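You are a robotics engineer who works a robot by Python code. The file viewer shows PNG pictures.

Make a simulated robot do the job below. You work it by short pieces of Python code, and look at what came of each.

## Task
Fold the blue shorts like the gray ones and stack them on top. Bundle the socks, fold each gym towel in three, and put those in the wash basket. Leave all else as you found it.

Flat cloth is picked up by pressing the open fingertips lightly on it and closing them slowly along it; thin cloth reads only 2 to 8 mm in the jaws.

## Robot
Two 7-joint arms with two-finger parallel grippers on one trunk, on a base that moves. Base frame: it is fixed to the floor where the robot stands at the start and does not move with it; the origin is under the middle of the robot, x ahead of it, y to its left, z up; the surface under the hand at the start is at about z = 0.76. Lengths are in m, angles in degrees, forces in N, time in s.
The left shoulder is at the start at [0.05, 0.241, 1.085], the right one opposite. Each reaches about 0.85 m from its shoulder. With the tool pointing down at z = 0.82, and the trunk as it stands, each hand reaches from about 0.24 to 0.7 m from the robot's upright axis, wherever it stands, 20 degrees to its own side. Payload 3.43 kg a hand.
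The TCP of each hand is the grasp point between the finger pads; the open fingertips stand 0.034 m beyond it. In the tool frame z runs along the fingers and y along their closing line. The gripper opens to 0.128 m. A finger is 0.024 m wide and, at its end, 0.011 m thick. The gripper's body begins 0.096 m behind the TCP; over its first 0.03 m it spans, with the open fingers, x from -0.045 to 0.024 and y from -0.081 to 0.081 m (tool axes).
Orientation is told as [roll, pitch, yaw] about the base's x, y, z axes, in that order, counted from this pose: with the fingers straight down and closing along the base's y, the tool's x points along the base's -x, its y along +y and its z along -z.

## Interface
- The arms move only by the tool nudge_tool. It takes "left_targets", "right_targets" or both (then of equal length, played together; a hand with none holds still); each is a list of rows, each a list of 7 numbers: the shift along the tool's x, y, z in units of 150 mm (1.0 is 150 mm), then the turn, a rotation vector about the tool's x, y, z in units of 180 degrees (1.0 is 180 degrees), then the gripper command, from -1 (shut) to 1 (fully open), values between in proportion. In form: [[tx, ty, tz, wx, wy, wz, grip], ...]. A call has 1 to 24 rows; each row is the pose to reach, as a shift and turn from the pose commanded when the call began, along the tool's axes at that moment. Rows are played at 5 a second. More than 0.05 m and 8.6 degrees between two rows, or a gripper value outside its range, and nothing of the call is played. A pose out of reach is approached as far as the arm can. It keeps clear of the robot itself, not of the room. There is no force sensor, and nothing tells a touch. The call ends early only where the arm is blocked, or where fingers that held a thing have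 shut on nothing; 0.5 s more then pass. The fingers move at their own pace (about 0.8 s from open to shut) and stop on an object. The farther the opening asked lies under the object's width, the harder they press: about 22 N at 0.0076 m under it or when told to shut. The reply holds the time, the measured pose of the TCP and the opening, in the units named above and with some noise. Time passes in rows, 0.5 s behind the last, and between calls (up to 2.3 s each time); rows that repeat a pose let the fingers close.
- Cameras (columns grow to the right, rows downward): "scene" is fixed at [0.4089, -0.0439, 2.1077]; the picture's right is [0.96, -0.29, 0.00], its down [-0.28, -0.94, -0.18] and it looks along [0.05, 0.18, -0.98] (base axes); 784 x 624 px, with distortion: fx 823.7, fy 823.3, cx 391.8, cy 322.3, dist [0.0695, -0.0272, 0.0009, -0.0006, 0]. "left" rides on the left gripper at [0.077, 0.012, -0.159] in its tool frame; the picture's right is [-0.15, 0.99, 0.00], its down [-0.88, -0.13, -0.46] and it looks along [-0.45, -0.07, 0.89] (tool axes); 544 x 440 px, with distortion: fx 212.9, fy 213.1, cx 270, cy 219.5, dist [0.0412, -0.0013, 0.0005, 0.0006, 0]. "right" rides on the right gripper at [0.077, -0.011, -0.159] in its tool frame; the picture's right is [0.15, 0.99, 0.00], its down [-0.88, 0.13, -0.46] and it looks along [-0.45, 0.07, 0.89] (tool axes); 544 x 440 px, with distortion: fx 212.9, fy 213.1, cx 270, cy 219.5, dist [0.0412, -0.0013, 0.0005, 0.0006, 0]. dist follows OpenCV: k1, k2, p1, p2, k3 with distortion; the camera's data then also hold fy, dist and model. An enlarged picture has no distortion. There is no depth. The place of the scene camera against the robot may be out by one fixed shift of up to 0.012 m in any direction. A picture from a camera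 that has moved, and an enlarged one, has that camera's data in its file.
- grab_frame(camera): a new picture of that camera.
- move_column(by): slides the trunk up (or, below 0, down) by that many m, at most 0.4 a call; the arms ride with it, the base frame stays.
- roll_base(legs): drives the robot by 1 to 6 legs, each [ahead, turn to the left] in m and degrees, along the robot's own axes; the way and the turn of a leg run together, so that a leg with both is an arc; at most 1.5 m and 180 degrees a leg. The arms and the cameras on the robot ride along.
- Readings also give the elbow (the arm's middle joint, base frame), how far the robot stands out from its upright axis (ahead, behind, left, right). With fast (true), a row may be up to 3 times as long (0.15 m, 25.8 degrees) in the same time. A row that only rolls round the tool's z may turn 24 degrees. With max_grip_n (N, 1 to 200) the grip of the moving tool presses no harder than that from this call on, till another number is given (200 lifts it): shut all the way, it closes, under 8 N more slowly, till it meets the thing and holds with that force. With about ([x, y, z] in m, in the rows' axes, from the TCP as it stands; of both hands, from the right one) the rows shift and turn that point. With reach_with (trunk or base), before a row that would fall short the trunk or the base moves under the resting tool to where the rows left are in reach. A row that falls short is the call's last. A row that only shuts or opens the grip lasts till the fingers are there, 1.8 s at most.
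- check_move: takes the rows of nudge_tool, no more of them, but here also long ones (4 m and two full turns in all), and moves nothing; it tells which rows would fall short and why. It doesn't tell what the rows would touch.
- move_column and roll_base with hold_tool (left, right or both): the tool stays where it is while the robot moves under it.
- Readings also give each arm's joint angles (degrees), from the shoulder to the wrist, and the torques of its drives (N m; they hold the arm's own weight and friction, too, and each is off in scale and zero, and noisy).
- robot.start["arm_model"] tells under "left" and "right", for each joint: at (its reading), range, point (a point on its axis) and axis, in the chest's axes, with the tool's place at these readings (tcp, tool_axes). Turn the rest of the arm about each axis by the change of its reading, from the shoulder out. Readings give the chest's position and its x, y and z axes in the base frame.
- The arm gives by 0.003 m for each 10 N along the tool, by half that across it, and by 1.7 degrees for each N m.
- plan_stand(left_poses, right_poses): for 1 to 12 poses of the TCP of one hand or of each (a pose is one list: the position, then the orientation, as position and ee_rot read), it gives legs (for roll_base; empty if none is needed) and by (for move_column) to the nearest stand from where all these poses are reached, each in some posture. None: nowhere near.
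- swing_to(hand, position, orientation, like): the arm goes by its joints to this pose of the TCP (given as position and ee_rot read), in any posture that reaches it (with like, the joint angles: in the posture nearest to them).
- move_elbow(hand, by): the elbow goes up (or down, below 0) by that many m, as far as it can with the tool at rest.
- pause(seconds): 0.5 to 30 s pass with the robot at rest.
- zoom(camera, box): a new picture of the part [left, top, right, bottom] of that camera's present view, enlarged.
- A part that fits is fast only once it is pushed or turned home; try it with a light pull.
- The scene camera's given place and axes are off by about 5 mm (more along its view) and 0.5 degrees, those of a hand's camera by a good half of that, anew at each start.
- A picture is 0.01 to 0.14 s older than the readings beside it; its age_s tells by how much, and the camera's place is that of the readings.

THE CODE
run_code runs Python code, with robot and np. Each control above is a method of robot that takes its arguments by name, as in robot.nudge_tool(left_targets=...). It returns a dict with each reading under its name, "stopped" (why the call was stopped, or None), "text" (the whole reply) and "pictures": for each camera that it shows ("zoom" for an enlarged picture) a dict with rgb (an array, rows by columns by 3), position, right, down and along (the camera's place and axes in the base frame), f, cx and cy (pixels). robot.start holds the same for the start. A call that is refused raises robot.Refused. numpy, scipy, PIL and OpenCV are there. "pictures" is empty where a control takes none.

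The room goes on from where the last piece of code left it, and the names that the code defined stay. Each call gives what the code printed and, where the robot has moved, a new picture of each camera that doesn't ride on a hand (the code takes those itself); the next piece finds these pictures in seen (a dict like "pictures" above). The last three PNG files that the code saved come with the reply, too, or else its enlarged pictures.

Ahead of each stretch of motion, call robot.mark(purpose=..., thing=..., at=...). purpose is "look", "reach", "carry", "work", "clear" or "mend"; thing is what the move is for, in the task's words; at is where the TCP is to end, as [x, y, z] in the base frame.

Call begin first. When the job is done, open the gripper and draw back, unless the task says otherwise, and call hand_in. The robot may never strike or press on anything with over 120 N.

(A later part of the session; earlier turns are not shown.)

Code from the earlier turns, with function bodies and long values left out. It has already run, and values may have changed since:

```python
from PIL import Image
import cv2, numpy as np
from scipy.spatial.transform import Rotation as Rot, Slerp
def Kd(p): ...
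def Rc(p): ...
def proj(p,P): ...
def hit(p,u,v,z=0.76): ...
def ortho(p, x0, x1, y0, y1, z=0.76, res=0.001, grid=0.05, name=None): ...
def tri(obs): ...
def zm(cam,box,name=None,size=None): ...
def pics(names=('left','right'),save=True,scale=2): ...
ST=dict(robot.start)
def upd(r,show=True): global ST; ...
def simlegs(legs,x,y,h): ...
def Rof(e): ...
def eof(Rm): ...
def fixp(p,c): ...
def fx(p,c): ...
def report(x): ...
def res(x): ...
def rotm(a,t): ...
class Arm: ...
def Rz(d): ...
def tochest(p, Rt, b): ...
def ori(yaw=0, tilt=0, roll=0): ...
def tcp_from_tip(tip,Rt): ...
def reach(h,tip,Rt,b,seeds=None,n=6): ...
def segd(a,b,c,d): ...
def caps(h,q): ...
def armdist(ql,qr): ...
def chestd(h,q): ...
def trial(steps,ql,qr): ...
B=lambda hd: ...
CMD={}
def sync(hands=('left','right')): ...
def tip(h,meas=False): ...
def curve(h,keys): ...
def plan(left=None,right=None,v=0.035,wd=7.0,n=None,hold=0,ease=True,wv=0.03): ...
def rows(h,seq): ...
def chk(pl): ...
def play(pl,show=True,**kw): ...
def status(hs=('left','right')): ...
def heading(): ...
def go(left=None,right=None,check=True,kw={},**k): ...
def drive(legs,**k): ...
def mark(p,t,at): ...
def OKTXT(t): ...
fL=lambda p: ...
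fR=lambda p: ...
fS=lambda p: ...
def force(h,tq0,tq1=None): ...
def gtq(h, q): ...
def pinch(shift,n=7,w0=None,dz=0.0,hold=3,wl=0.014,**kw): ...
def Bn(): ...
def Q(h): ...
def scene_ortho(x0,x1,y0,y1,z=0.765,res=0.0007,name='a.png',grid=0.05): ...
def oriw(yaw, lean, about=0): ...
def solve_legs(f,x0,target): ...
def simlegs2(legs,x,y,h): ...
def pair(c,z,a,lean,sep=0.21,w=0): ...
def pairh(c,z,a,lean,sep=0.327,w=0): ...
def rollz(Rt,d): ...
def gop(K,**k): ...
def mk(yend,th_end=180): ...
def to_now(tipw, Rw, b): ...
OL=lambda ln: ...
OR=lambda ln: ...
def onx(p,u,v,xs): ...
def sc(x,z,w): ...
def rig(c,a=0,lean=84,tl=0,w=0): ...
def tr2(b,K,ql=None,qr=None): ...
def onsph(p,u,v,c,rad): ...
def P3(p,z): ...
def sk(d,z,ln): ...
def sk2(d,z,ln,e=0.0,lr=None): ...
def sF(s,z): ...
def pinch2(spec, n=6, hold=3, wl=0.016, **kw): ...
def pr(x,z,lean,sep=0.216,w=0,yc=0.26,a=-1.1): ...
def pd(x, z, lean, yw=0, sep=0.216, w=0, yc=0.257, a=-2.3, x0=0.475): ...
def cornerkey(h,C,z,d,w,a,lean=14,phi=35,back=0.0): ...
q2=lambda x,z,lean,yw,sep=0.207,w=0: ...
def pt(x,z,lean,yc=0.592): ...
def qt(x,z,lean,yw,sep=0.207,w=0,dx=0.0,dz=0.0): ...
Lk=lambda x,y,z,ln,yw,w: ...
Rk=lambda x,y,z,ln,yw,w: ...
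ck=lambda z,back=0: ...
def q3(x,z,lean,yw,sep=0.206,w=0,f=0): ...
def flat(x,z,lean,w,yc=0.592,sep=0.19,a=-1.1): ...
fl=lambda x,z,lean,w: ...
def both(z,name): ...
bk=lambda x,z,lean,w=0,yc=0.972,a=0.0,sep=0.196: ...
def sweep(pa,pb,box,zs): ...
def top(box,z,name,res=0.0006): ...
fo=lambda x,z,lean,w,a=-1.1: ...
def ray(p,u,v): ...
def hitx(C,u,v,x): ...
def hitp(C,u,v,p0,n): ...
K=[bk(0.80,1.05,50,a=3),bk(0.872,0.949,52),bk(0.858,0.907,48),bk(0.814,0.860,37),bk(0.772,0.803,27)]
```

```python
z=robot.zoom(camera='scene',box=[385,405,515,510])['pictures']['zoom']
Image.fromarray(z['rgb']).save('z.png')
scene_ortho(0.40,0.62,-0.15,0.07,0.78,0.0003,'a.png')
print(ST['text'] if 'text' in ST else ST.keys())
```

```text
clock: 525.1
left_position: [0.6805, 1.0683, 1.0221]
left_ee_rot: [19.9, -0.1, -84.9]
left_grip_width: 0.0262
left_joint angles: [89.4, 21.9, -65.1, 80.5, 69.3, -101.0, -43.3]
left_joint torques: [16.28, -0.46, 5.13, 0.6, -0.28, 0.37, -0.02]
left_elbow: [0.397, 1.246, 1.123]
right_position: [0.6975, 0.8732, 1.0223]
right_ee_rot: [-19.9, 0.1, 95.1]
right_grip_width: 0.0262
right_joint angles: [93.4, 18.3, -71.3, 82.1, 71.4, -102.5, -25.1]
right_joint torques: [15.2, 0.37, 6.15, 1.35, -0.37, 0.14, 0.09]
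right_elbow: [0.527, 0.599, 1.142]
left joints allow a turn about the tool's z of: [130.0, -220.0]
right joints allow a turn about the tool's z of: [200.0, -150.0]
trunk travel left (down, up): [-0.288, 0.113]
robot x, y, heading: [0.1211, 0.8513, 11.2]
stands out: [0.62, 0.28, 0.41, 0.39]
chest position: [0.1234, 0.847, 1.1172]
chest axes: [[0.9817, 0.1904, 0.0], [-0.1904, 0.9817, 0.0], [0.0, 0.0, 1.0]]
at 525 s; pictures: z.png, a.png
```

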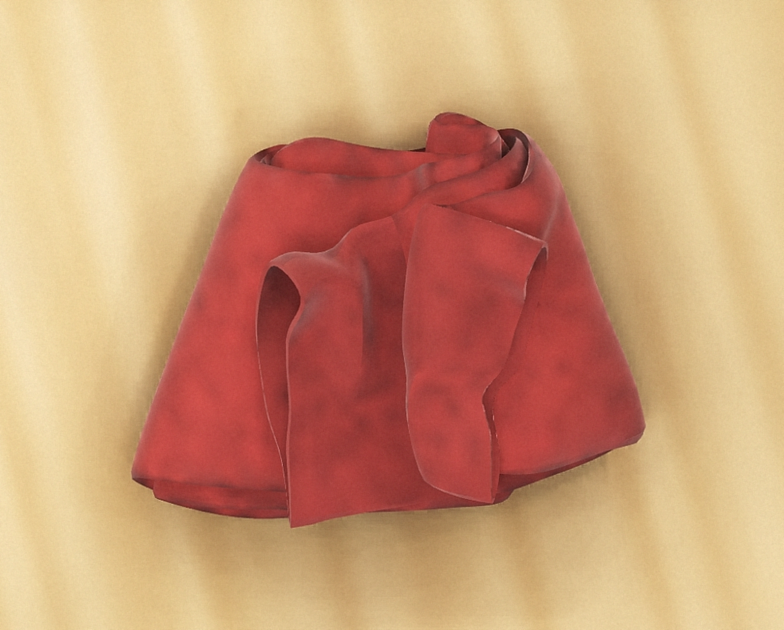

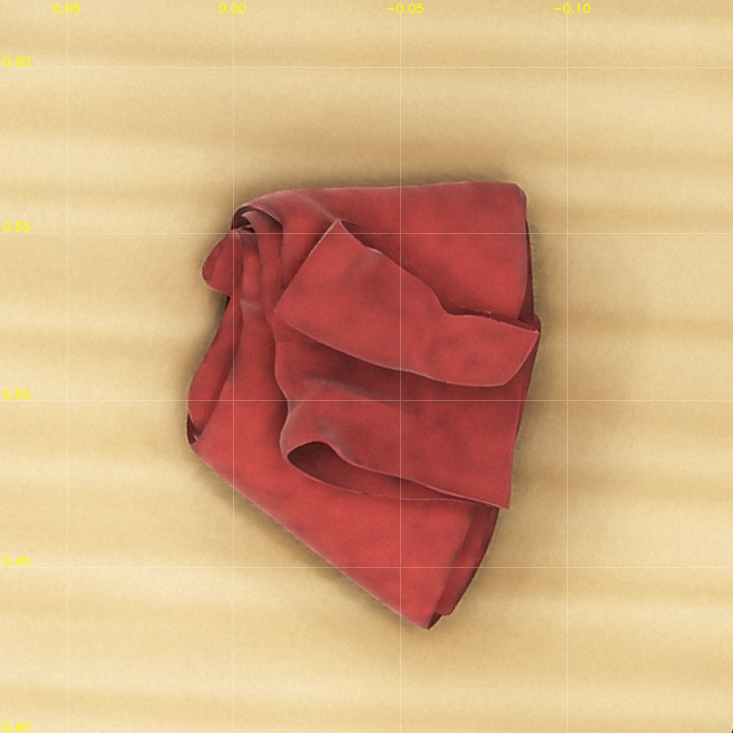

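```python
b=Bn(); print(b)
legs=[[-0.15,63],[-0.52,0],[-0.05,-38]]
S1=simlegs2(legs,b[0],b[1],b[2]); print(S1)
ql=np.array(ST['left_joint angles']);qr=np.array(ST['right_joint angles'])
print(CMD.keys() if hasattr(CMD,'keys') else CMD)
def ride(h,stand):
    n=Bn(); Rd=Rz(stand[2]-n[2]); p=Rd@(np.array(tip(h))-[n[0],n[1],0])+[stand[0],stand[1],0]
    return p,Rd@CMD[h][1]
print(CMD['right'])
```

```text
(0.1234, 0.847, np.float64(11.0), 1.1172)
[-0.15319153  0.21062277 36.        ]
dict_keys(['left', 'right'])
[array([0.69695683, 0.87335941, 1.02194955]), array([[ 8.71557427e-02, -9.36116807e-01,  3.40718653e-01],
       [-9.96194698e-01, -8.18996083e-02,  2.98090196e-02],
       [-5.55111512e-17, -3.42020143e-01, -9.39692621e-01]]), np.float64(0.028)]
at 525 s; pictures: none, as the robot has not moved
```

```python
S1=tuple(S1)+(1.117,)
Lk=ride('left',S1); Rk=ride('right',S1); print(np.round(Lk[0],3),np.round(Rk[0],3))
def interp(a,b_,n):
    s=Slerp([0,1],Rot.from_matrix([a[1],b_[1]]))
    return [(np.array(a[0])*(1-t)+np.array(b_[0])*t,s(t).as_matrix()) for t in np.linspace(0,1,n+1)[1:]]
Rp=ori(75,18)
path=interp(Rk,(np.array([0.505,-0.06,0.87]),Rp),4)+[(np.array([0.514,-0.031,0.766]),Rp)]
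a,c=trial([(S1,Lk,p) for p in path],ql,qr)
S2=(0.12,0.87,25,1.117)
Lk2=ride('left',S2)
c0=to_now  # carry pose given at S2
Rc2=(np.array([0.76,0.80,0.99]),ori(20,20))
def at_stand(pose,Sfrom,Sto):
    Rd=Rz(Sto[2]-Sfrom[2]); return Rd@(pose[0]-[Sfrom[0],Sfrom[1],0])+[Sto[0],Sto[1],0],Rd@pose[1]
Rc1=at_stand(Rc2,S2,S1); print(np.round(Rc1[0],3))
a,c=trial([(S1,Lk,p) for p in interp(path[-1],Rc1,4)],a,c)
for lean in (22,26,30):
    print(lean); trial([(S2,Lk2,p) for p in [(np.array([0.90,0.88,0.92]),ori(5,lean+3)),(np.array([0.935,0.89,0.84]),ori(0,lean)),(np.array([0.942,0.89,0.775]),ori(0,lean))]],a,c)
```

```text
[0.268 0.652 0.99 ] [0.366 0.483 0.99 ]
hd 36.0 L [0.27 0.65 0.99] [  89   22  -65   81   69 -101  -43] 0.0 R [0.4  0.35 0.96] [  86   45  -66  103   77 -101  -18] 0.0 (np.float64(0.238), 'bar', 'bar') (np.float64(0.224), 'fore') (np.float64(0.236), 'fore') span 0.334
hd 36.0 L [0.27 0.65 0.99] [  89   22  -65   81   69 -101  -43] 0.0 R [0.44 0.21 0.93] [ 79  71 -64 110  86 -92 -24] 0.0 (np.float64(0.374), 'bar', 'bar') (np.float64(0.224), 'fore') (np.float64(0.258), 'bar') span 0.476
hd 36.0 L [0.27 0.65 0.99] [  89   22  -65   81   69 -101  -43] 0.0 R [0.47 0.08 0.9 ] [ 75  91 -68 103  97 -81 -39] 0.0 (np.float64(0.382), 'up', 'up') (np.float64(0.224), 'fore') (np.float64(0.317), 'bar') span 0.618
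hd 36.0 L [0.27 0.65 0.99] [  89   22  -65   81   69 -101  -43] 0.0 R [ 0.5  -0.06  0.87] [ 74  98 -75  81 108 -80 -58] 0.0 (np.float64(0.382), 'up', 'up') (np.float64(0.224), 'fore') (np.float64(0.341), 'fore') span 0.761
hd 36.0 L [0.27 0.65 0.99] [  89   22  -65   81   69 -101  -43] 0.0 R [ 0.51 -0.03  0.77] [ 65  92 -84  78 111 -62 -59] 0.0 (np.float64(0.382), 'up', 'up') (np.float64(0.224), 'fore') (np.float64(0.342), 'fore') span 0.76
[0.488 0.264 0.99 ]
hd 36.0 L [0.27 0.65 0.99] [  89   22  -65   81   69 -101  -43] 0.0 R [0.51 0.04 0.82] [ 70  91 -78  93  99 -66 -29] 0.0 (np.float64(0.382), 'up', 'up') (np.float64(0.224), 'fore') (np.float64(0.342), 'fore') span 0.676
hd 36.0 L [0.27 0.65 0.99] [  89   22  -65   81   69 -101  -43] 0.0 R [0.5  0.12 0.88] [ 77  85 -73 101  90 -75  -1] 0.0 (np.float64(0.382), 'up', 'up') (np.float64(0.224), 'fore') (np.float64(0.321), 'fore') span 0.595
hd 36.0 L [0.27 0.65 0.99] [  89   22  -65   81   69 -101  -43] 0.0 R [0.49 0.19 0.93] [ 85  73 -71 102  84 -86  23] 0.0 (np.float64(0.382), 'up', 'up') (np.float64(0.224), 'fore') (np.float64(0.295), 'fore') span 0.518
hd 36.0 L [0.27 0.65 0.99] [  89   22  -65   81   69 -101  -43] 0.0 R [0.49 0.26 0.99] [ 93  57 -71  97  80 -97  42] 0.0 (np.float64(0.308), 'bar', 'bar') (np.float64(0.224), 'fore') (np.float64(0.273), 'fore') span 0.447
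22
hd 25 L [0.62 1.22 0.99] [  89   22  -65   81   69 -101  -43] 0.0 R [0.9  0.88 0.92] [ 90  31 -79  56  66 -81  44] 0.0 (np.float64(0.295), 'bar', 'bar') (np.float64(0.224), 'fore') (np.float64(0.243), 'fore') span 0.45
hd 25 L [0.62 1.22 0.99] [  89   22  -65   81   69 -101  -43] 0.0 R [0.94 0.89 0.84] [ 86  14 -79  20  67 -71  33] 0.0 (np.float64(0.31), 'bar', 'fore') (np.float64(0.224), 'fore') (np.float64(0.207), 'fore') span 0.484
hd 25 L [0.62 1.22 0.99] [  89   22  -65   81   69 -101  -43] 0.0 R [0.94 0.89 0.78] [ 80  11 -78  14  66 -62  31] 0.007 (np.float64(0.319), 'bar', 'fore') (np.float64(0.224), 'fore') (np.float64(0.198), 'fore') span 0.513
26
hd 25 L [0.62 1.22 0.99] [  89   22  -65   81   69 -101  -43] 0.0 R [0.9  0.88 0.92] [ 89  34 -79  63  63 -79  49] 0.0 (np.float64(0.292), 'bar', 'bar') (np.float64(0.224), 'fore') (np.float64(0.249), 'fore') span 0.45
hd 25 L [0.62 1.22 0.99] [  89   22  -65   81   69 -101  -43] 0.0 R [0.94 0.89 0.84] [ 84  21 -80  36  63 -70  43] 0.0 (np.float64(0.304), 'bar', 'fore') (np.float64(0.224), 'fore') (np.float64(0.221), 'fore') span 0.484
hd 25 L [0.62 1.22 0.99] [  89   22  -65   81   69 -101  -43] 0.0 R [0.94 0.89 0.78] [ 79  15 -80  23  63 -61  38] 0.0 (np.float64(0.318), 'fing', 'fore') (np.float64(0.224), 'fore') (np.float64(0.205), 'fore') span 0.513
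30
hd 25 L [0.62 1.22 0.99] [  89   22  -65   81   69 -101  -43] 0.0 R [0.9  0.88 0.92] [ 87  37 -79  69  59 -77  53] 0.0 (np.float64(0.288), 'bar', 'bar') (np.float64(0.224), 'fore') (np.float64(0.254), 'fore') span 0.45
hd 25 L [0.62 1.22 0.99] [  89   22  -65   81   69 -101  -43] 0.0 R [0.94 0.89 0.84] [ 82  25 -80  46  58 -69  50] 0.0 (np.float64(0.297), 'bar', 'fore') (np.float64(0.224), 'fore') (np.float64(0.228), 'fore') span 0.484
hd 25 L [0.62 1.22 0.99] [  89   22  -65   81   69 -101  -43] 0.0 R [0.94 0.89 0.78] [ 77  21 -81  36  57 -61  48] 0.0 (np.float64(0.31), 'fing', 'fore') (np.float64(0.224), 'fore') (np.float64(0.215), 'fore') span 0.513
at 525 s; pictures: none, as the robot has not moved
```

```python
mark('reach','socks',[0.51,-0.04,0.80])
drive([[-0.15,63],[-0.52,0],[-0.04,-44]])
P=pics(['right'])
scene_ortho(0.40,0.62,-0.15,0.07,0.775,0.0003,'a.png')
```

```text
stopped None
left tip [0.3187 0.6236 0.99  ] err mm [0. 0. 0.] rot [19.9, -0.1, -65.7] w 0.0262 q [89, 22, -65, 81, 69, -101, -43] tq [15.46, 0.29, 5.18, 1.26, -0.19, 0.48, -0.03]
right tip [0.3986 0.4449 0.9901] err mm [0. 0. 0.] rot [-19.9, 0.2, 114.3] w 0.0262 q [93, 18, -71, 82, 71, -103, -25] tq [16.53, 0.09, 6.49, 0.39, -0.31, -0.05, 0.1]
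t 533.0 chest [-0.145, 0.2269, 1.1172] hd 30.2
at 533 s; pictures: scene, right.png, a.png
```

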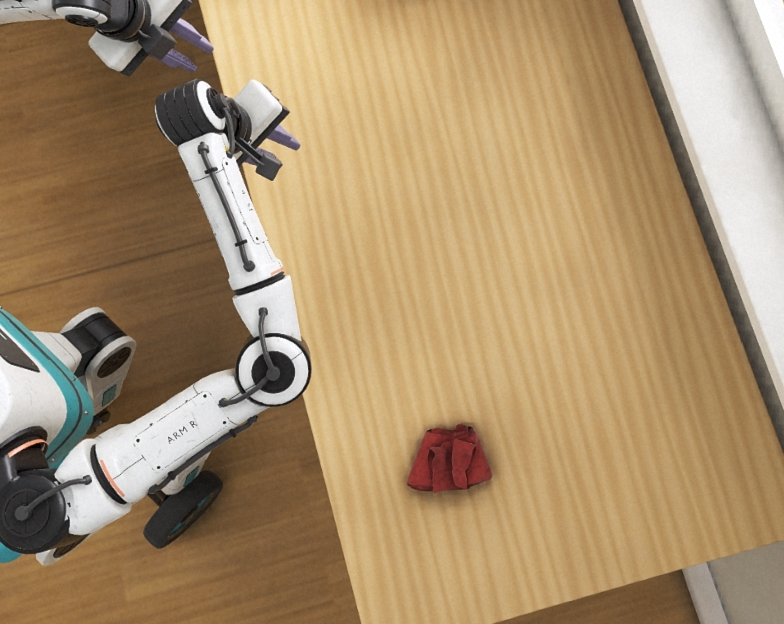

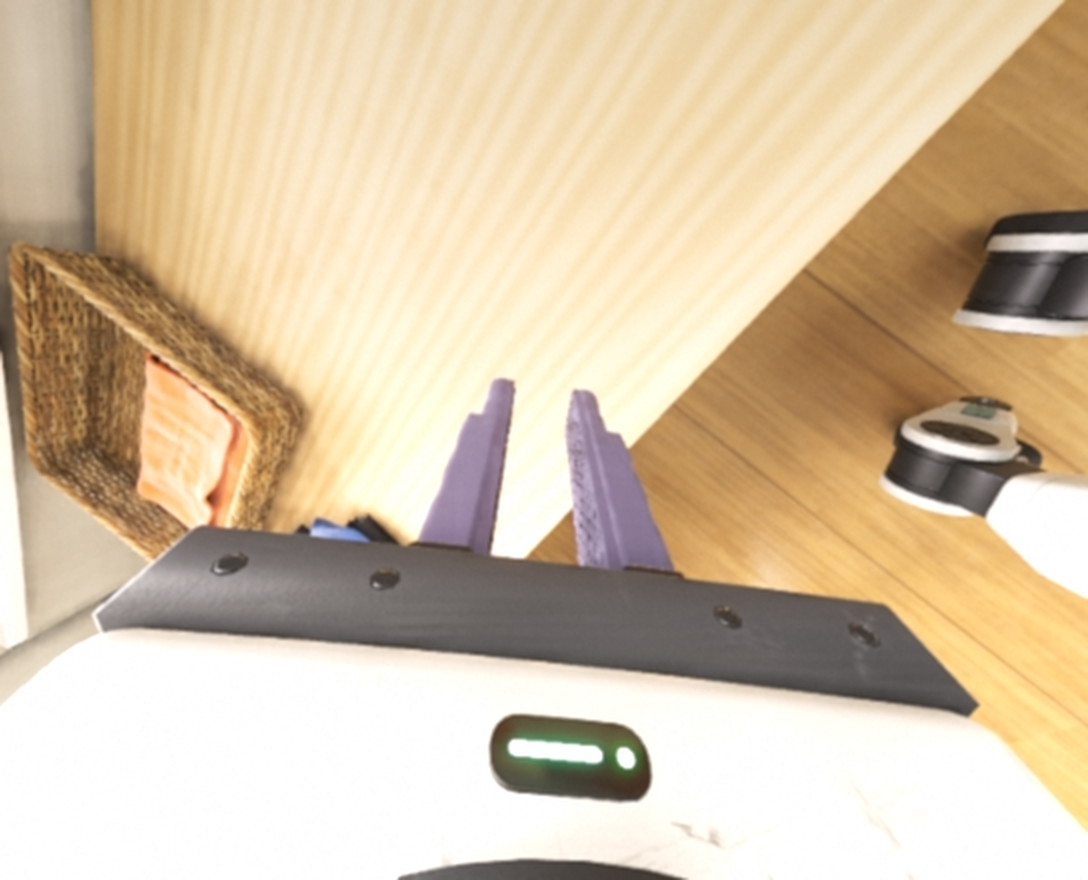

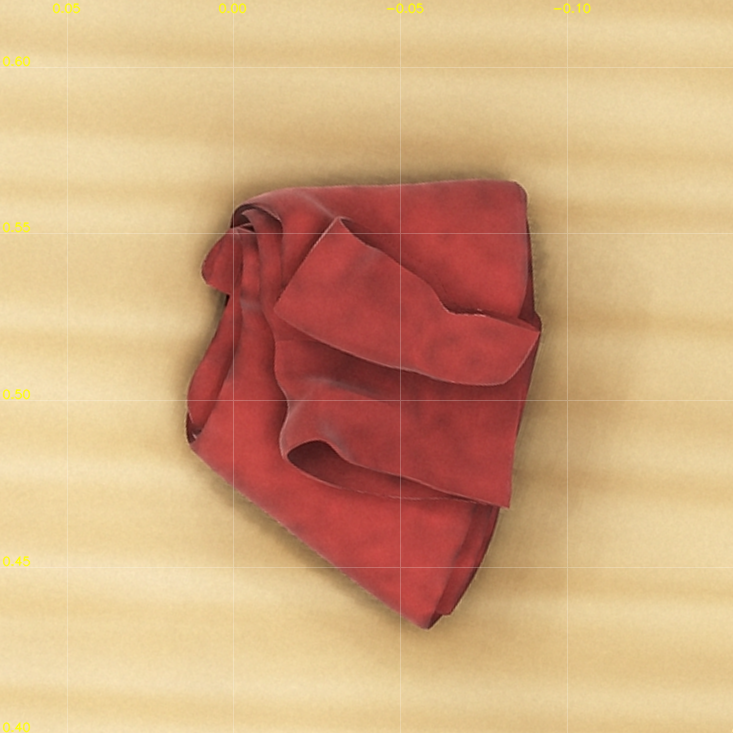

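```python
Rp=ori(74,12); cS=np.array([0.5135,-0.034,0.765]); ax=Rp[:,2]
mark('reach','socks',list(np.round(cS-0.034*ax,3)))
go(right=[(np.array([0.48,0.12,0.92]),ori(88,8),0.10),(cS-0.065*ax,Rp,0.128)],v=0.04)
P=pics(['right'])
ortho(fR(P['right']),0.40,0.62,-0.15,0.07,z=0.775,res=0.0003,name='a.png');
```

```text
right tip [ 0.5097 -0.0479  0.8277] err mm [-0.1 -0.9 -0.8] rot [0.1, -12.0, 73.9] w 0.1258 q [65, 85, -68, 78, 98, -80, -52] tq [8.38, 6.2, 6.66, 0.69, 0.15, 0.02, 0.13]
t 536.6 chest [-0.1449, 0.2267, 1.1175] hd 30.2
at 537 s; pictures: scene, right.png, a.png
```

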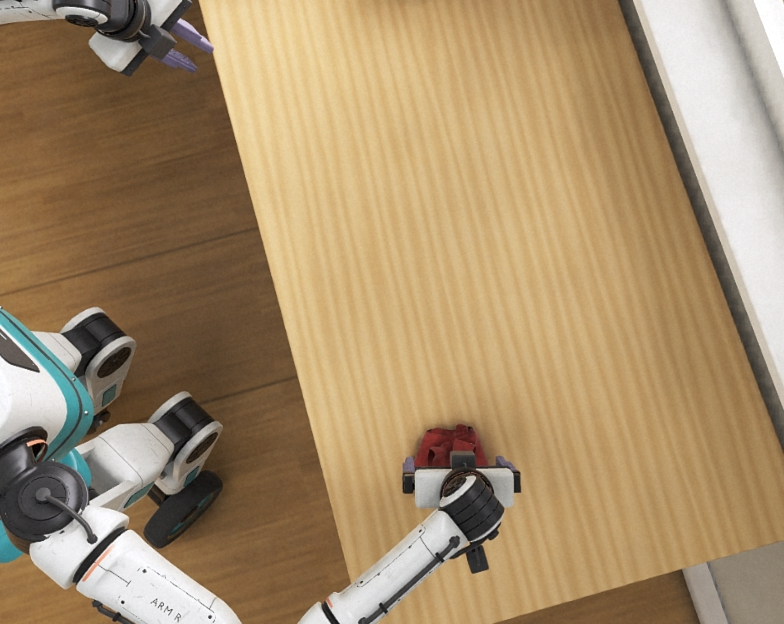

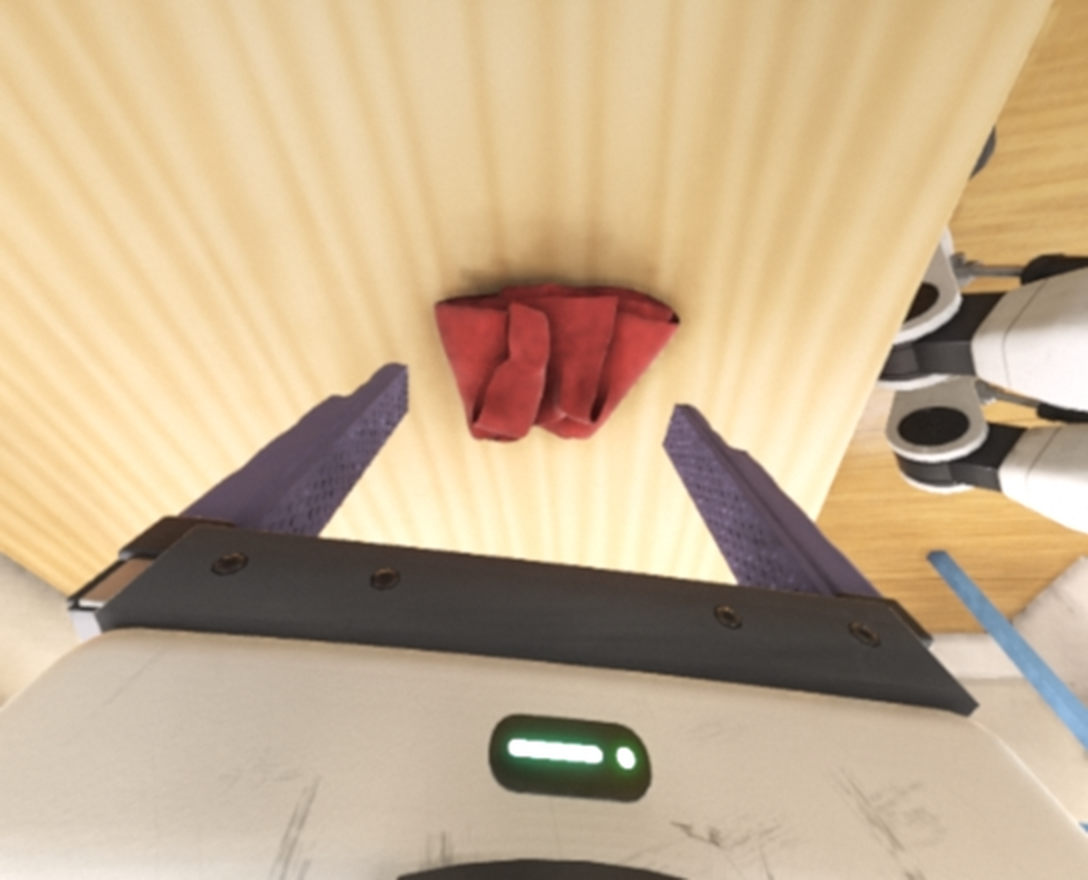

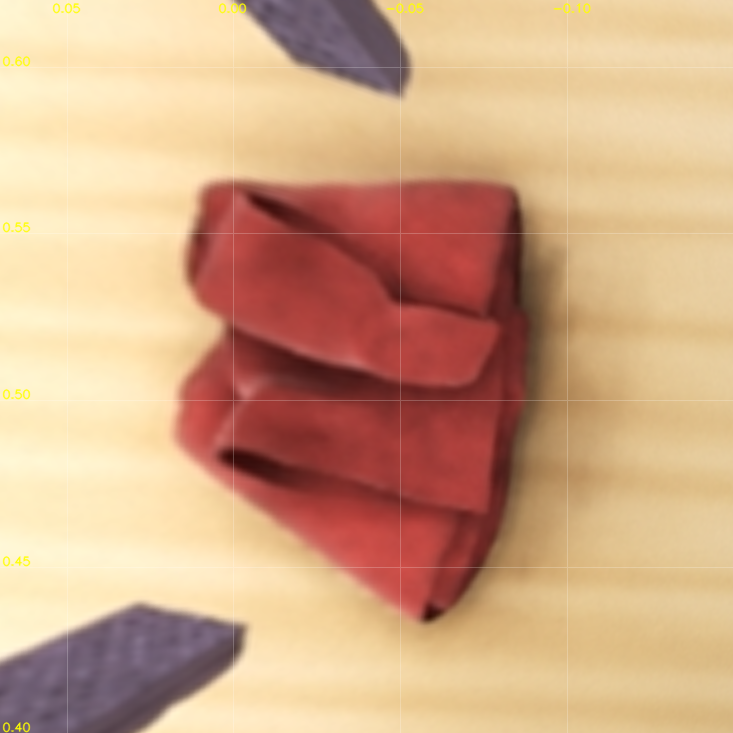

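```python
cS=np.array([0.5135,-0.034,0.763])
go(right=[(cS,Rp,0.128)],v=0.018)
Pa=pics(['right']); Image.open('right.png').save('a.png')
go(right=[(cS,Rp,0.062)],n=8,ease=False,kw=dict(max_grip_n=10))
P=pics(['right'])
z=zm('right',[180,120,360,280],'z.png')
```

```text
right tip [ 0.513  -0.0344  0.7626] err mm [-0.5 -0.4 -0.4] rot [0.1, -12.0, 74.0] w 0.1258 q [59, 82, -71, 76, 98, -70, -52] tq [7.62, 8.07, 6.26, 1.26, 0.18, 0.07, 0.12]
t 538.0 chest [-0.145, 0.2267, 1.1175] hd 30.1
right tip [ 0.5128 -0.0343  0.7628] err mm [-0.7 -0.3 -0.2] rot [0.1, -11.9, 74.0] w 0.0624 q [59, 82, -71, 76, 98, -70, -52] tq [8.01, 7.22, 6.46, 0.83, 0.17, -0.07, 0.15]
t 552.2 chest [-0.1449, 0.2266, 1.1175] hd 30.2
at 552 s; pictures: scene, a.png, right.png, z.png
```

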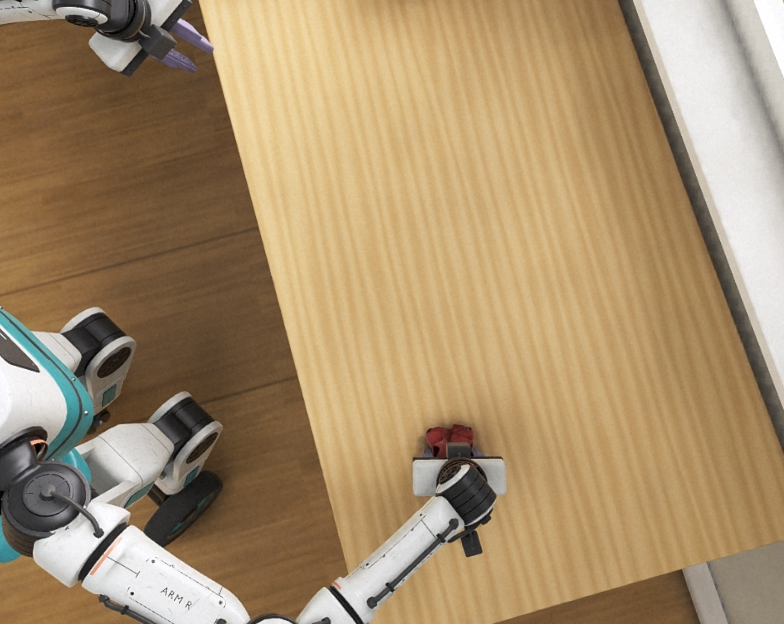

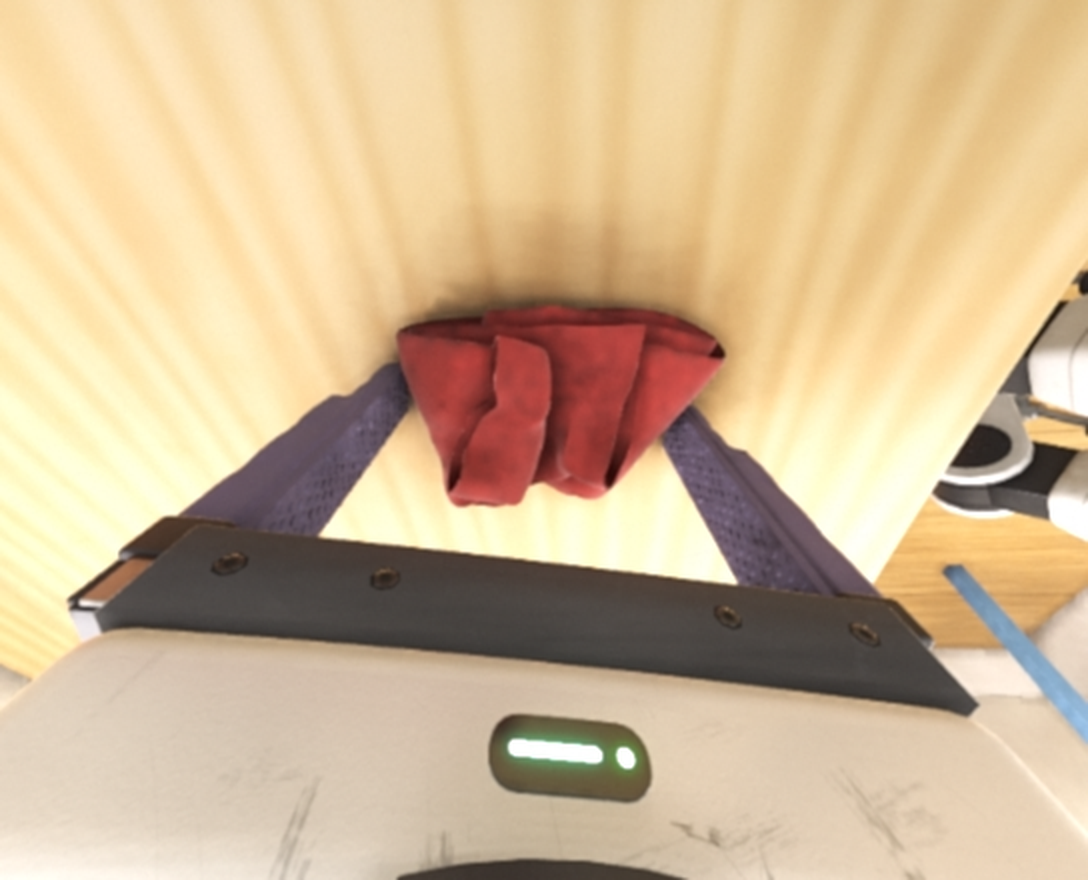

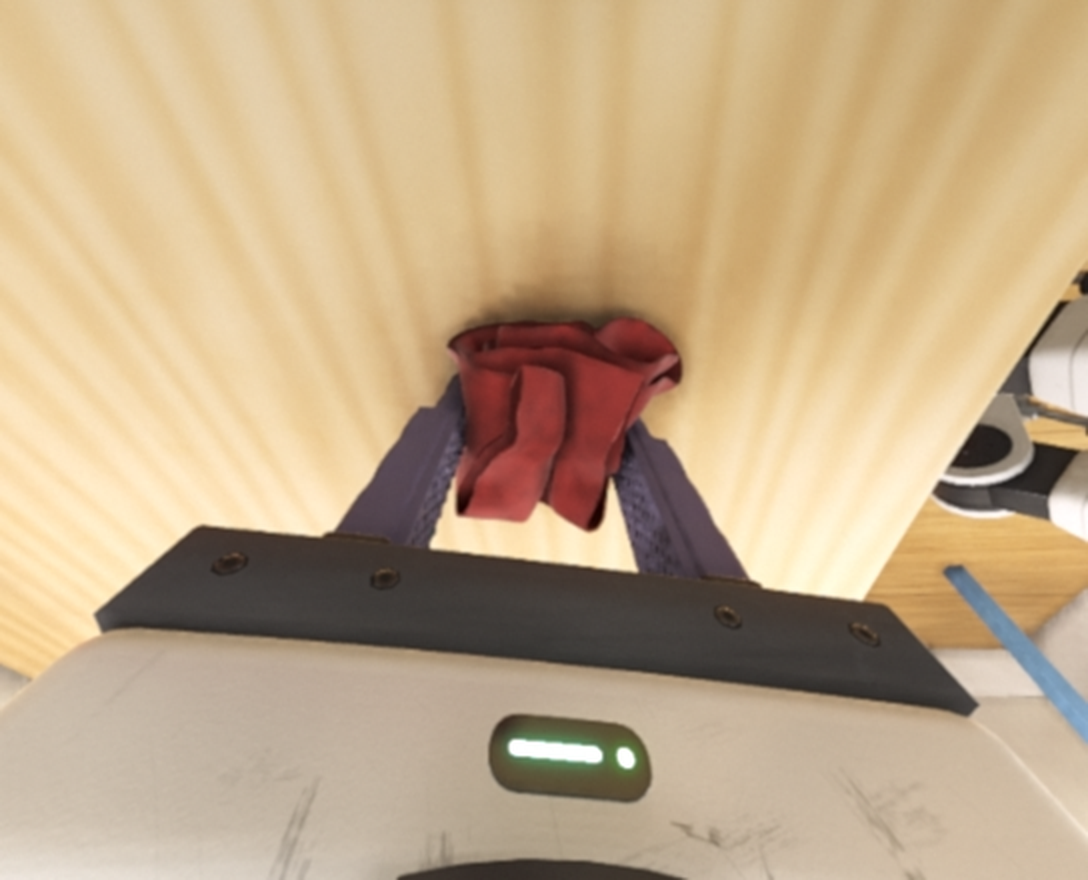

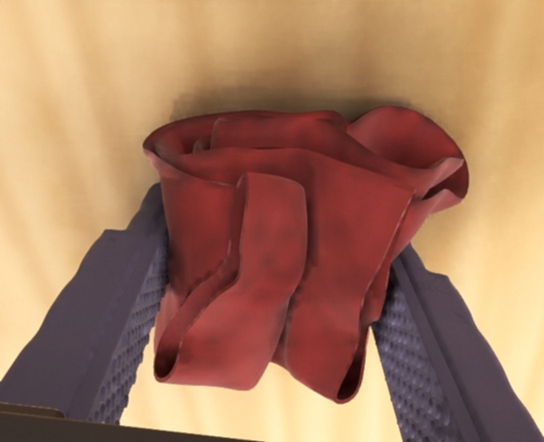

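```python
go(right=[(cS,Rp,0.022)],n=1,ease=False,kw=dict(max_grip_n=7))
P=pics(['right'])
z=zm('right',[180,120,360,280],'z.png')
```

```text
right tip [ 0.5128 -0.0342  0.7632] err mm [-0.7 -0.2  0.2] rot [-0.2, -12.1, 74.0] w 0.0301 q [59, 82, -71, 77, 98, -70, -52] tq [6.98, 7.08, 5.76, 0.98, 0.17, 0.1, 0.12]
t 556.2 chest [-0.1452, 0.2267, 1.1175] hd 30.2
at 557 s; pictures: scene, right.png, z.png
```

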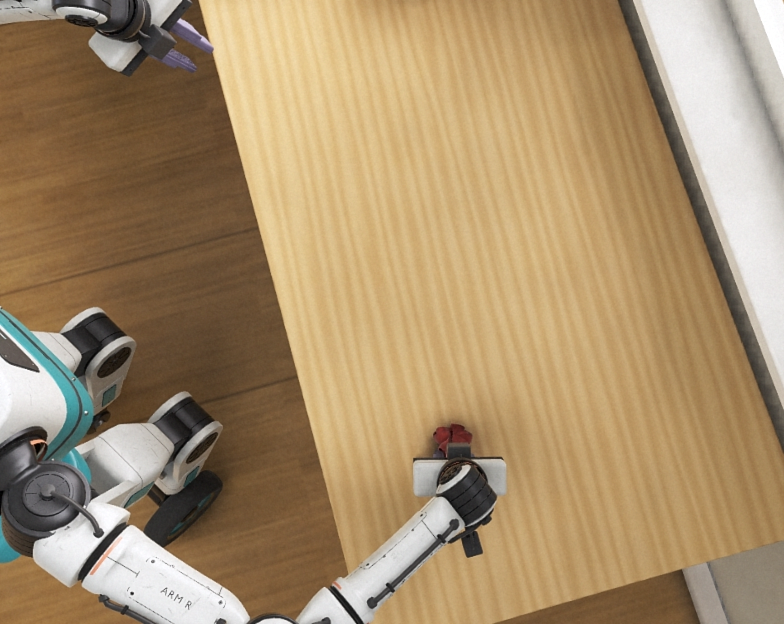

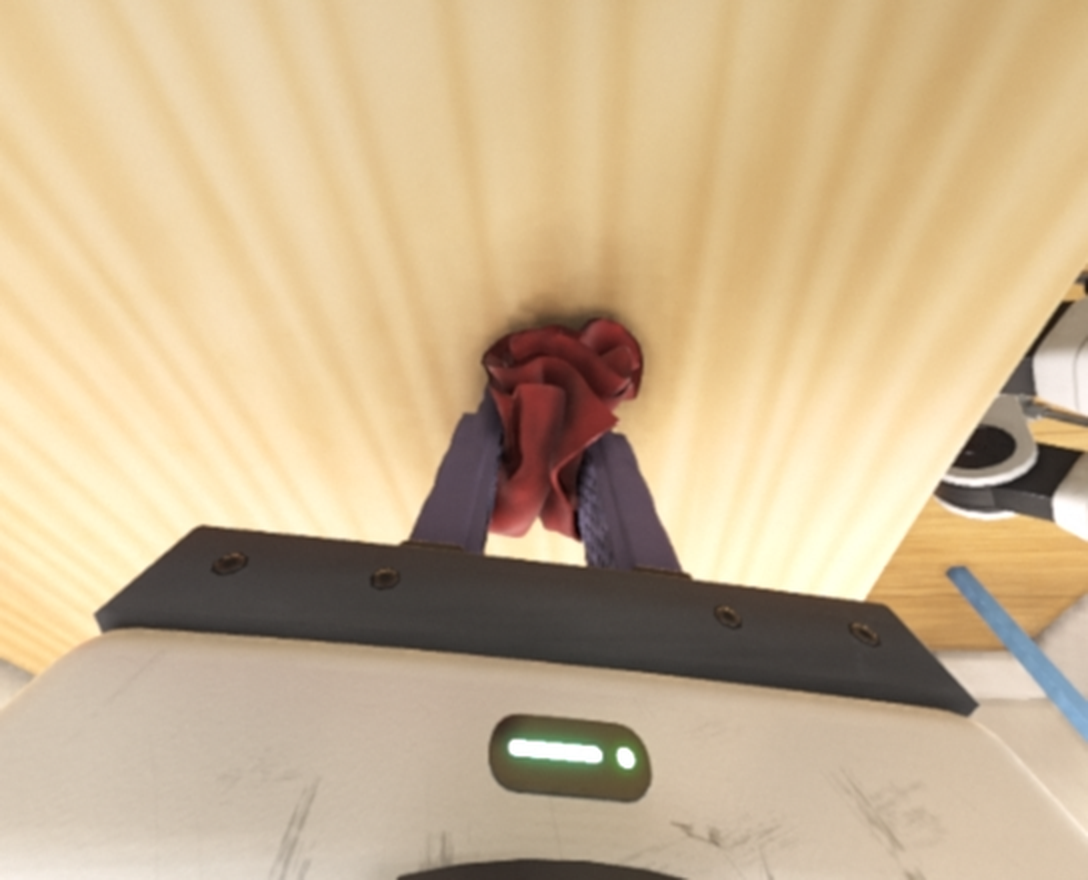

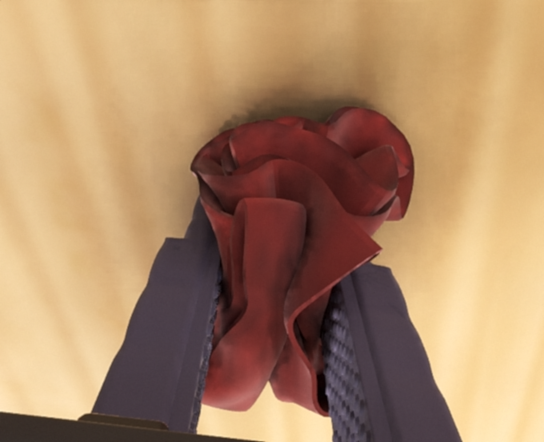

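```python
mark('carry','socks',[0.925,0.90,0.81])
S1=Bn(); S2=(0.12,0.87,25,1.117)
Rc2=(np.array([0.78,0.85,0.96]),ori(15,22)); Rc1=at_stand(Rc2,S2,S1); print(np.round(Rc1[0],3))
go(right=[(cS+[0,0,0.05],Rp,0.022),(np.array([0.505,0.06,0.90]),ori(55,16),0.022),(Rc1[0],Rc1[1],0.022)],v=0.03)
P=pics(['right'])
z=zm('right',[180,120,360,280],'z.png')
legs=solve_legs(lambda x:[[0.08,x[0]],[x[1],0],[0.10,x[2]]],[40,0.55,-45],np.array([0.115,0.87,25]))
b=Bn(); print(legs,simlegs2(legs,b[0],b[1],b[2]),simlegs2(legs[:2],b[0],b[1],b[2]))
```

```text
[0.514 0.267 0.96 ]
right tip [0.5138 0.2667 0.9602] err mm [-0.1  0.1  0.2] rot [0.1, -22.3, 20.0] w 0.026 q [87, 48, -68, 93, 71, -95, 50] tq [13.43, 1.2, 7.38, 1.08, -0.22, 0.25, 0.07]
t 560.2 chest [-0.1448, 0.2266, 1.1175] hd 30.2
[[0.08, 43.52], [0.5295, 0.0], [0.1, -48.72]] [ 0.11494186  0.86998762 25.        ] [5.17559842e-02 7.96371463e-01 7.37200000e+01]
at 561 s; pictures: scene, right.png, z.png
```

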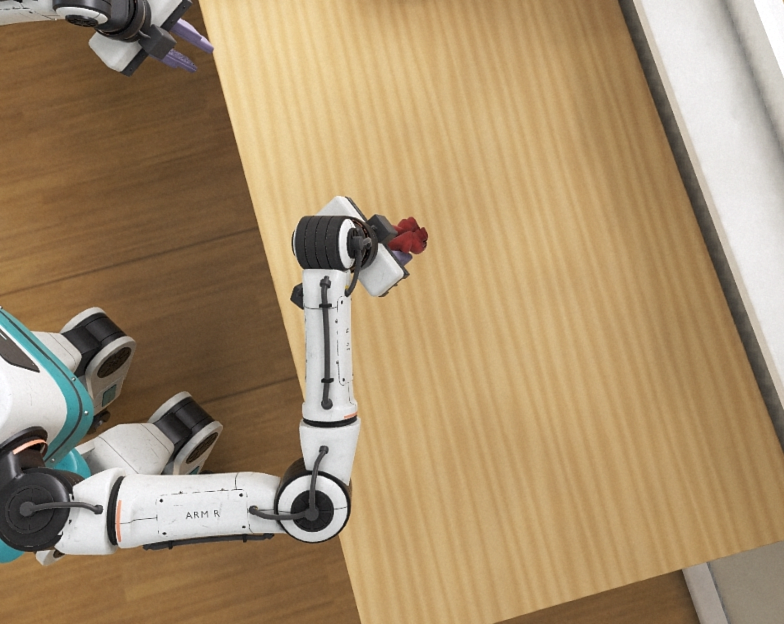

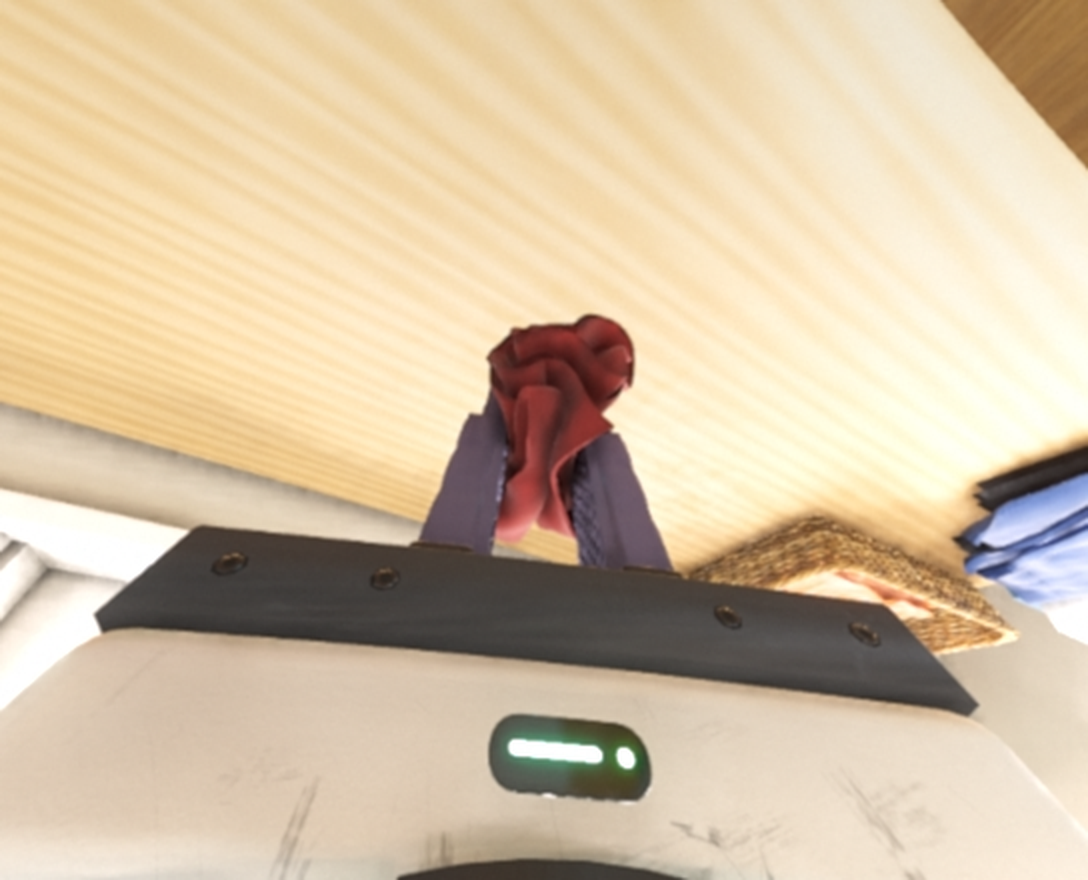

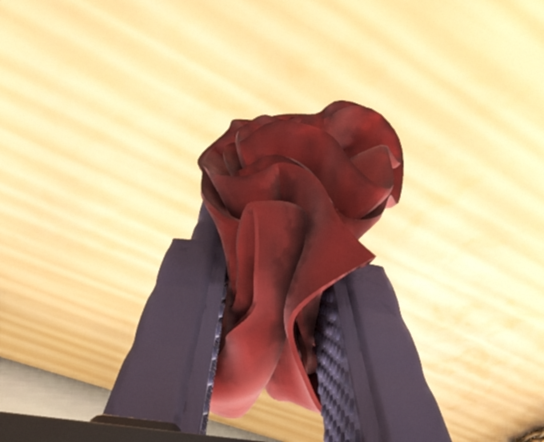

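```python
ft=hit(fR(Pa['right']),955/2,570/2,0.0); print('side table foot',np.round(ft,2))
knee=np.array([0.115,0.87])+Rz(25)[:2,:2]@[0.19,0.18]; print(knee)
assert np.linalg.norm(ft[:2]-knee)>0.10
drive(legs)
P=pics(['left','right'])
top((0.64,1.06,0.74,1.19),0.77,'a.png')
```

```text
side table foot [-0.7   1.31 -0.  ]
[0.21112719 1.11343287]
stopped None
left tip [0.6205 1.2304 0.9895] err mm [0. 0. 0.] rot [19.9, -0.1, -71.3] w 0.0262 q [89, 22, -64, 81, 68, -102, -44] tq [15.77, 0.42, 5.14, 1.05, -0.22, 0.48, -0.05]
right tip [0.7793 0.8564 0.9601] err mm [0. 0. 0.] rot [-0.1, -22.1, 14.3] w 0.024 q [87, 48, -68, 92, 71, -96, 50] tq [14.56, 0.46, 6.77, 0.72, -0.38, 0.05, 0.15]
t 574.3 chest [0.12, 0.8812, 1.1175] hd 24.5
at 575 s; pictures: scene, left.png, right.png, a.png
```

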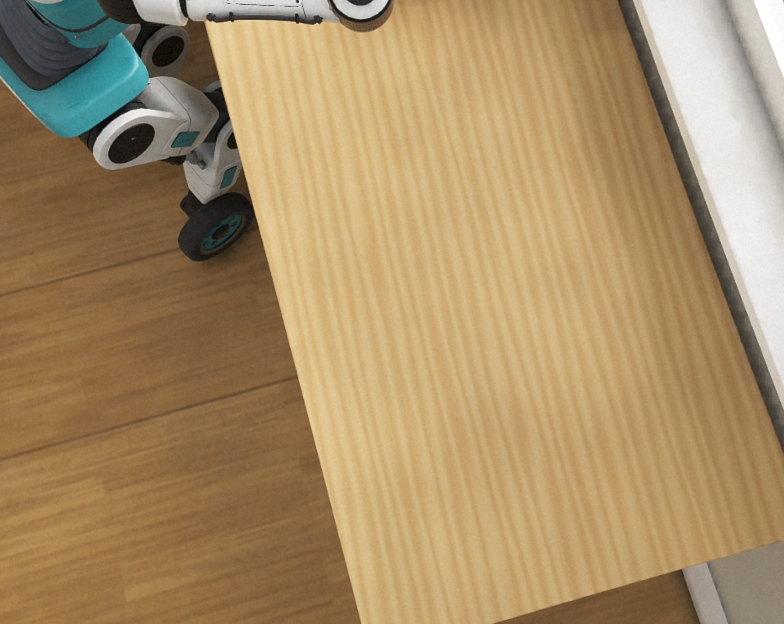

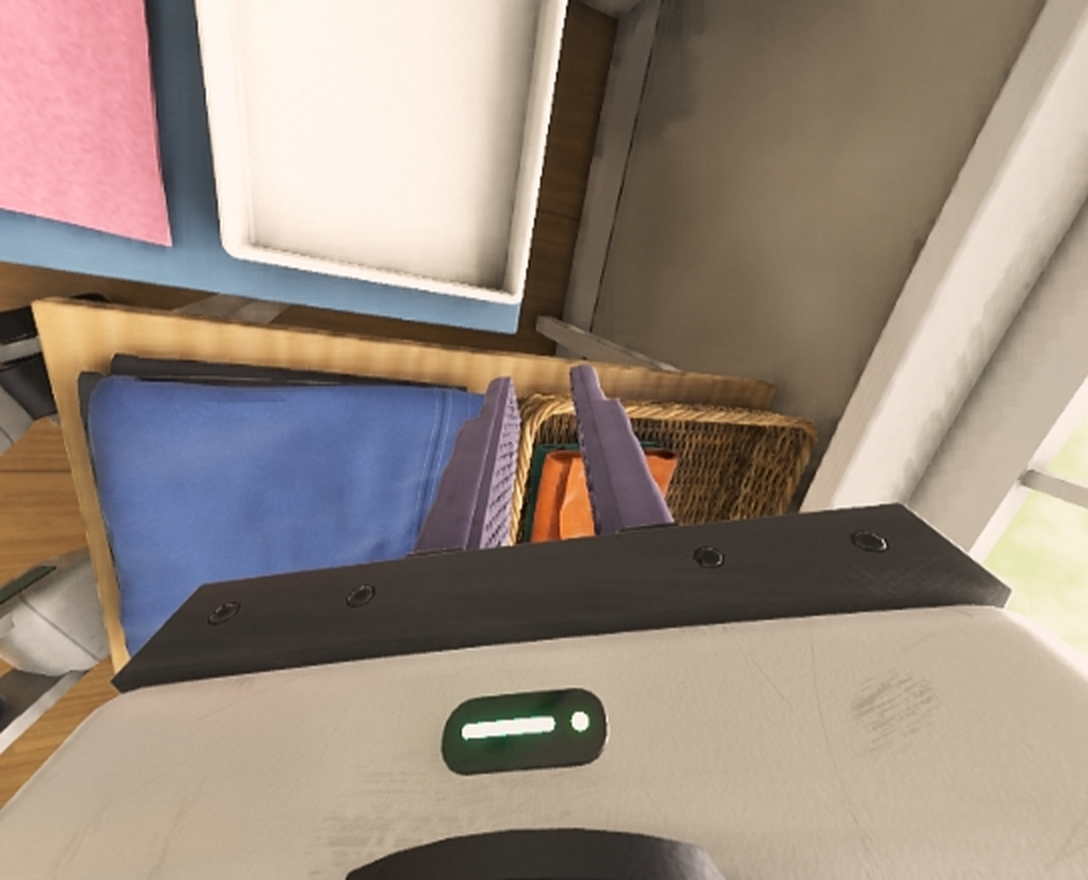

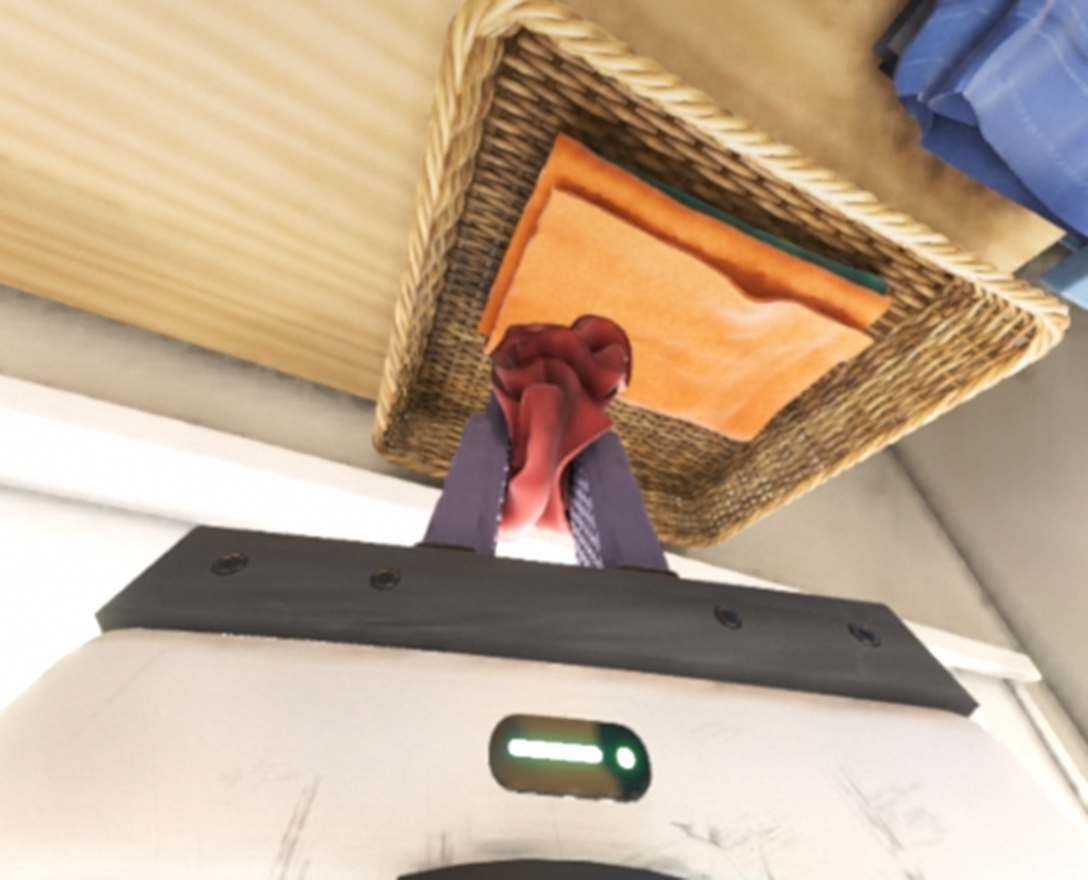

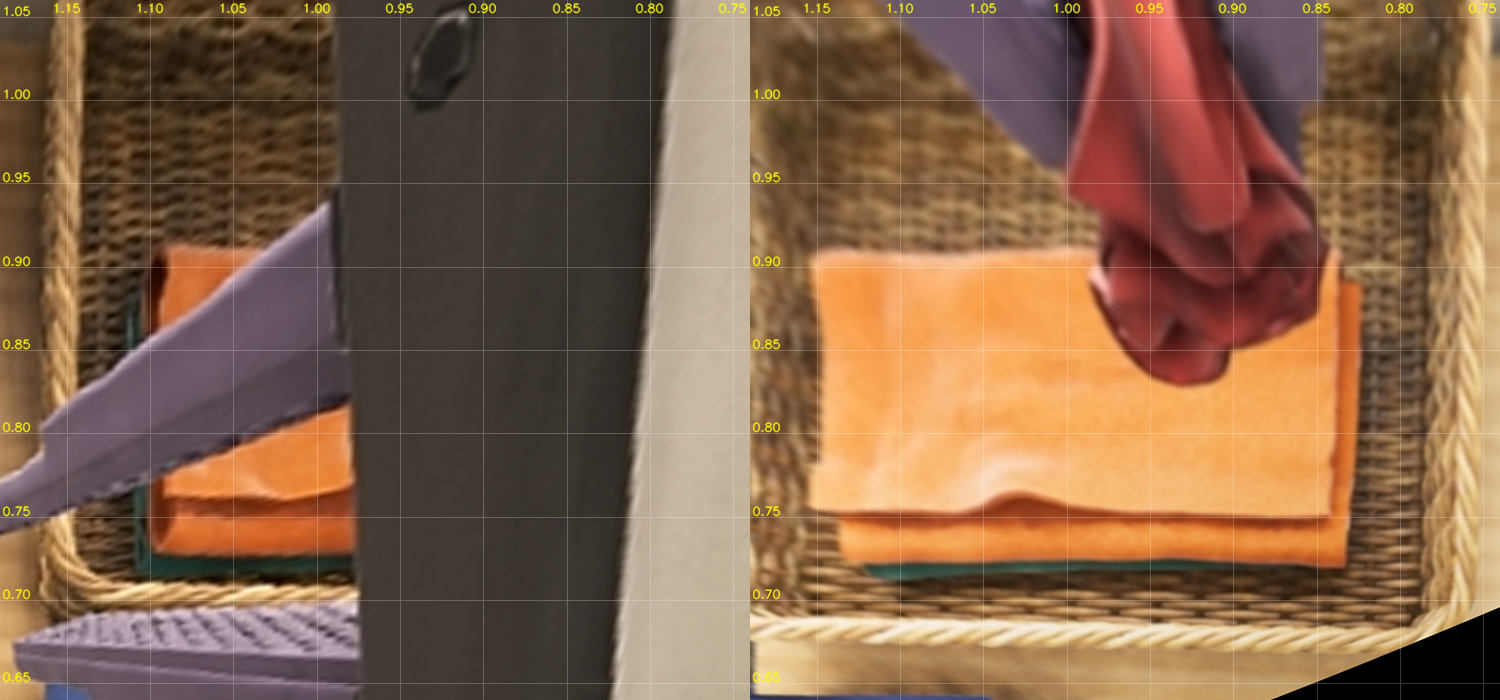

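```python
CL=fL(P['left']); print(CL['position'])
ortho(CL,0.0,0.9,1.05,1.75,z=0.76,res=0.0008,name='a.png');
z=zm('left',[0,0,150,150],'z.png',1.5)
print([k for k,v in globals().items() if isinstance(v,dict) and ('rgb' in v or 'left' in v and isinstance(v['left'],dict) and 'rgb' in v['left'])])
```

```text
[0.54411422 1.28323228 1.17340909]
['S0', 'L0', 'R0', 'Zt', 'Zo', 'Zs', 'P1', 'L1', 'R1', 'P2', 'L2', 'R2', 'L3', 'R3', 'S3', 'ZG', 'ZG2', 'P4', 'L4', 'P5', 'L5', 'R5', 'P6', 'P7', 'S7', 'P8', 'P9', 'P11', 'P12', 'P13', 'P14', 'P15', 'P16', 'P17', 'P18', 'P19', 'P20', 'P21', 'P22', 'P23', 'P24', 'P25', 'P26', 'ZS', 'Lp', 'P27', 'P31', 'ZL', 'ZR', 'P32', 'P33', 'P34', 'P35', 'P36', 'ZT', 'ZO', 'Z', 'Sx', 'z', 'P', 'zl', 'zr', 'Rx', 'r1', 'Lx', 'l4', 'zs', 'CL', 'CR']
at 577 s; pictures: a.png, z.png
```

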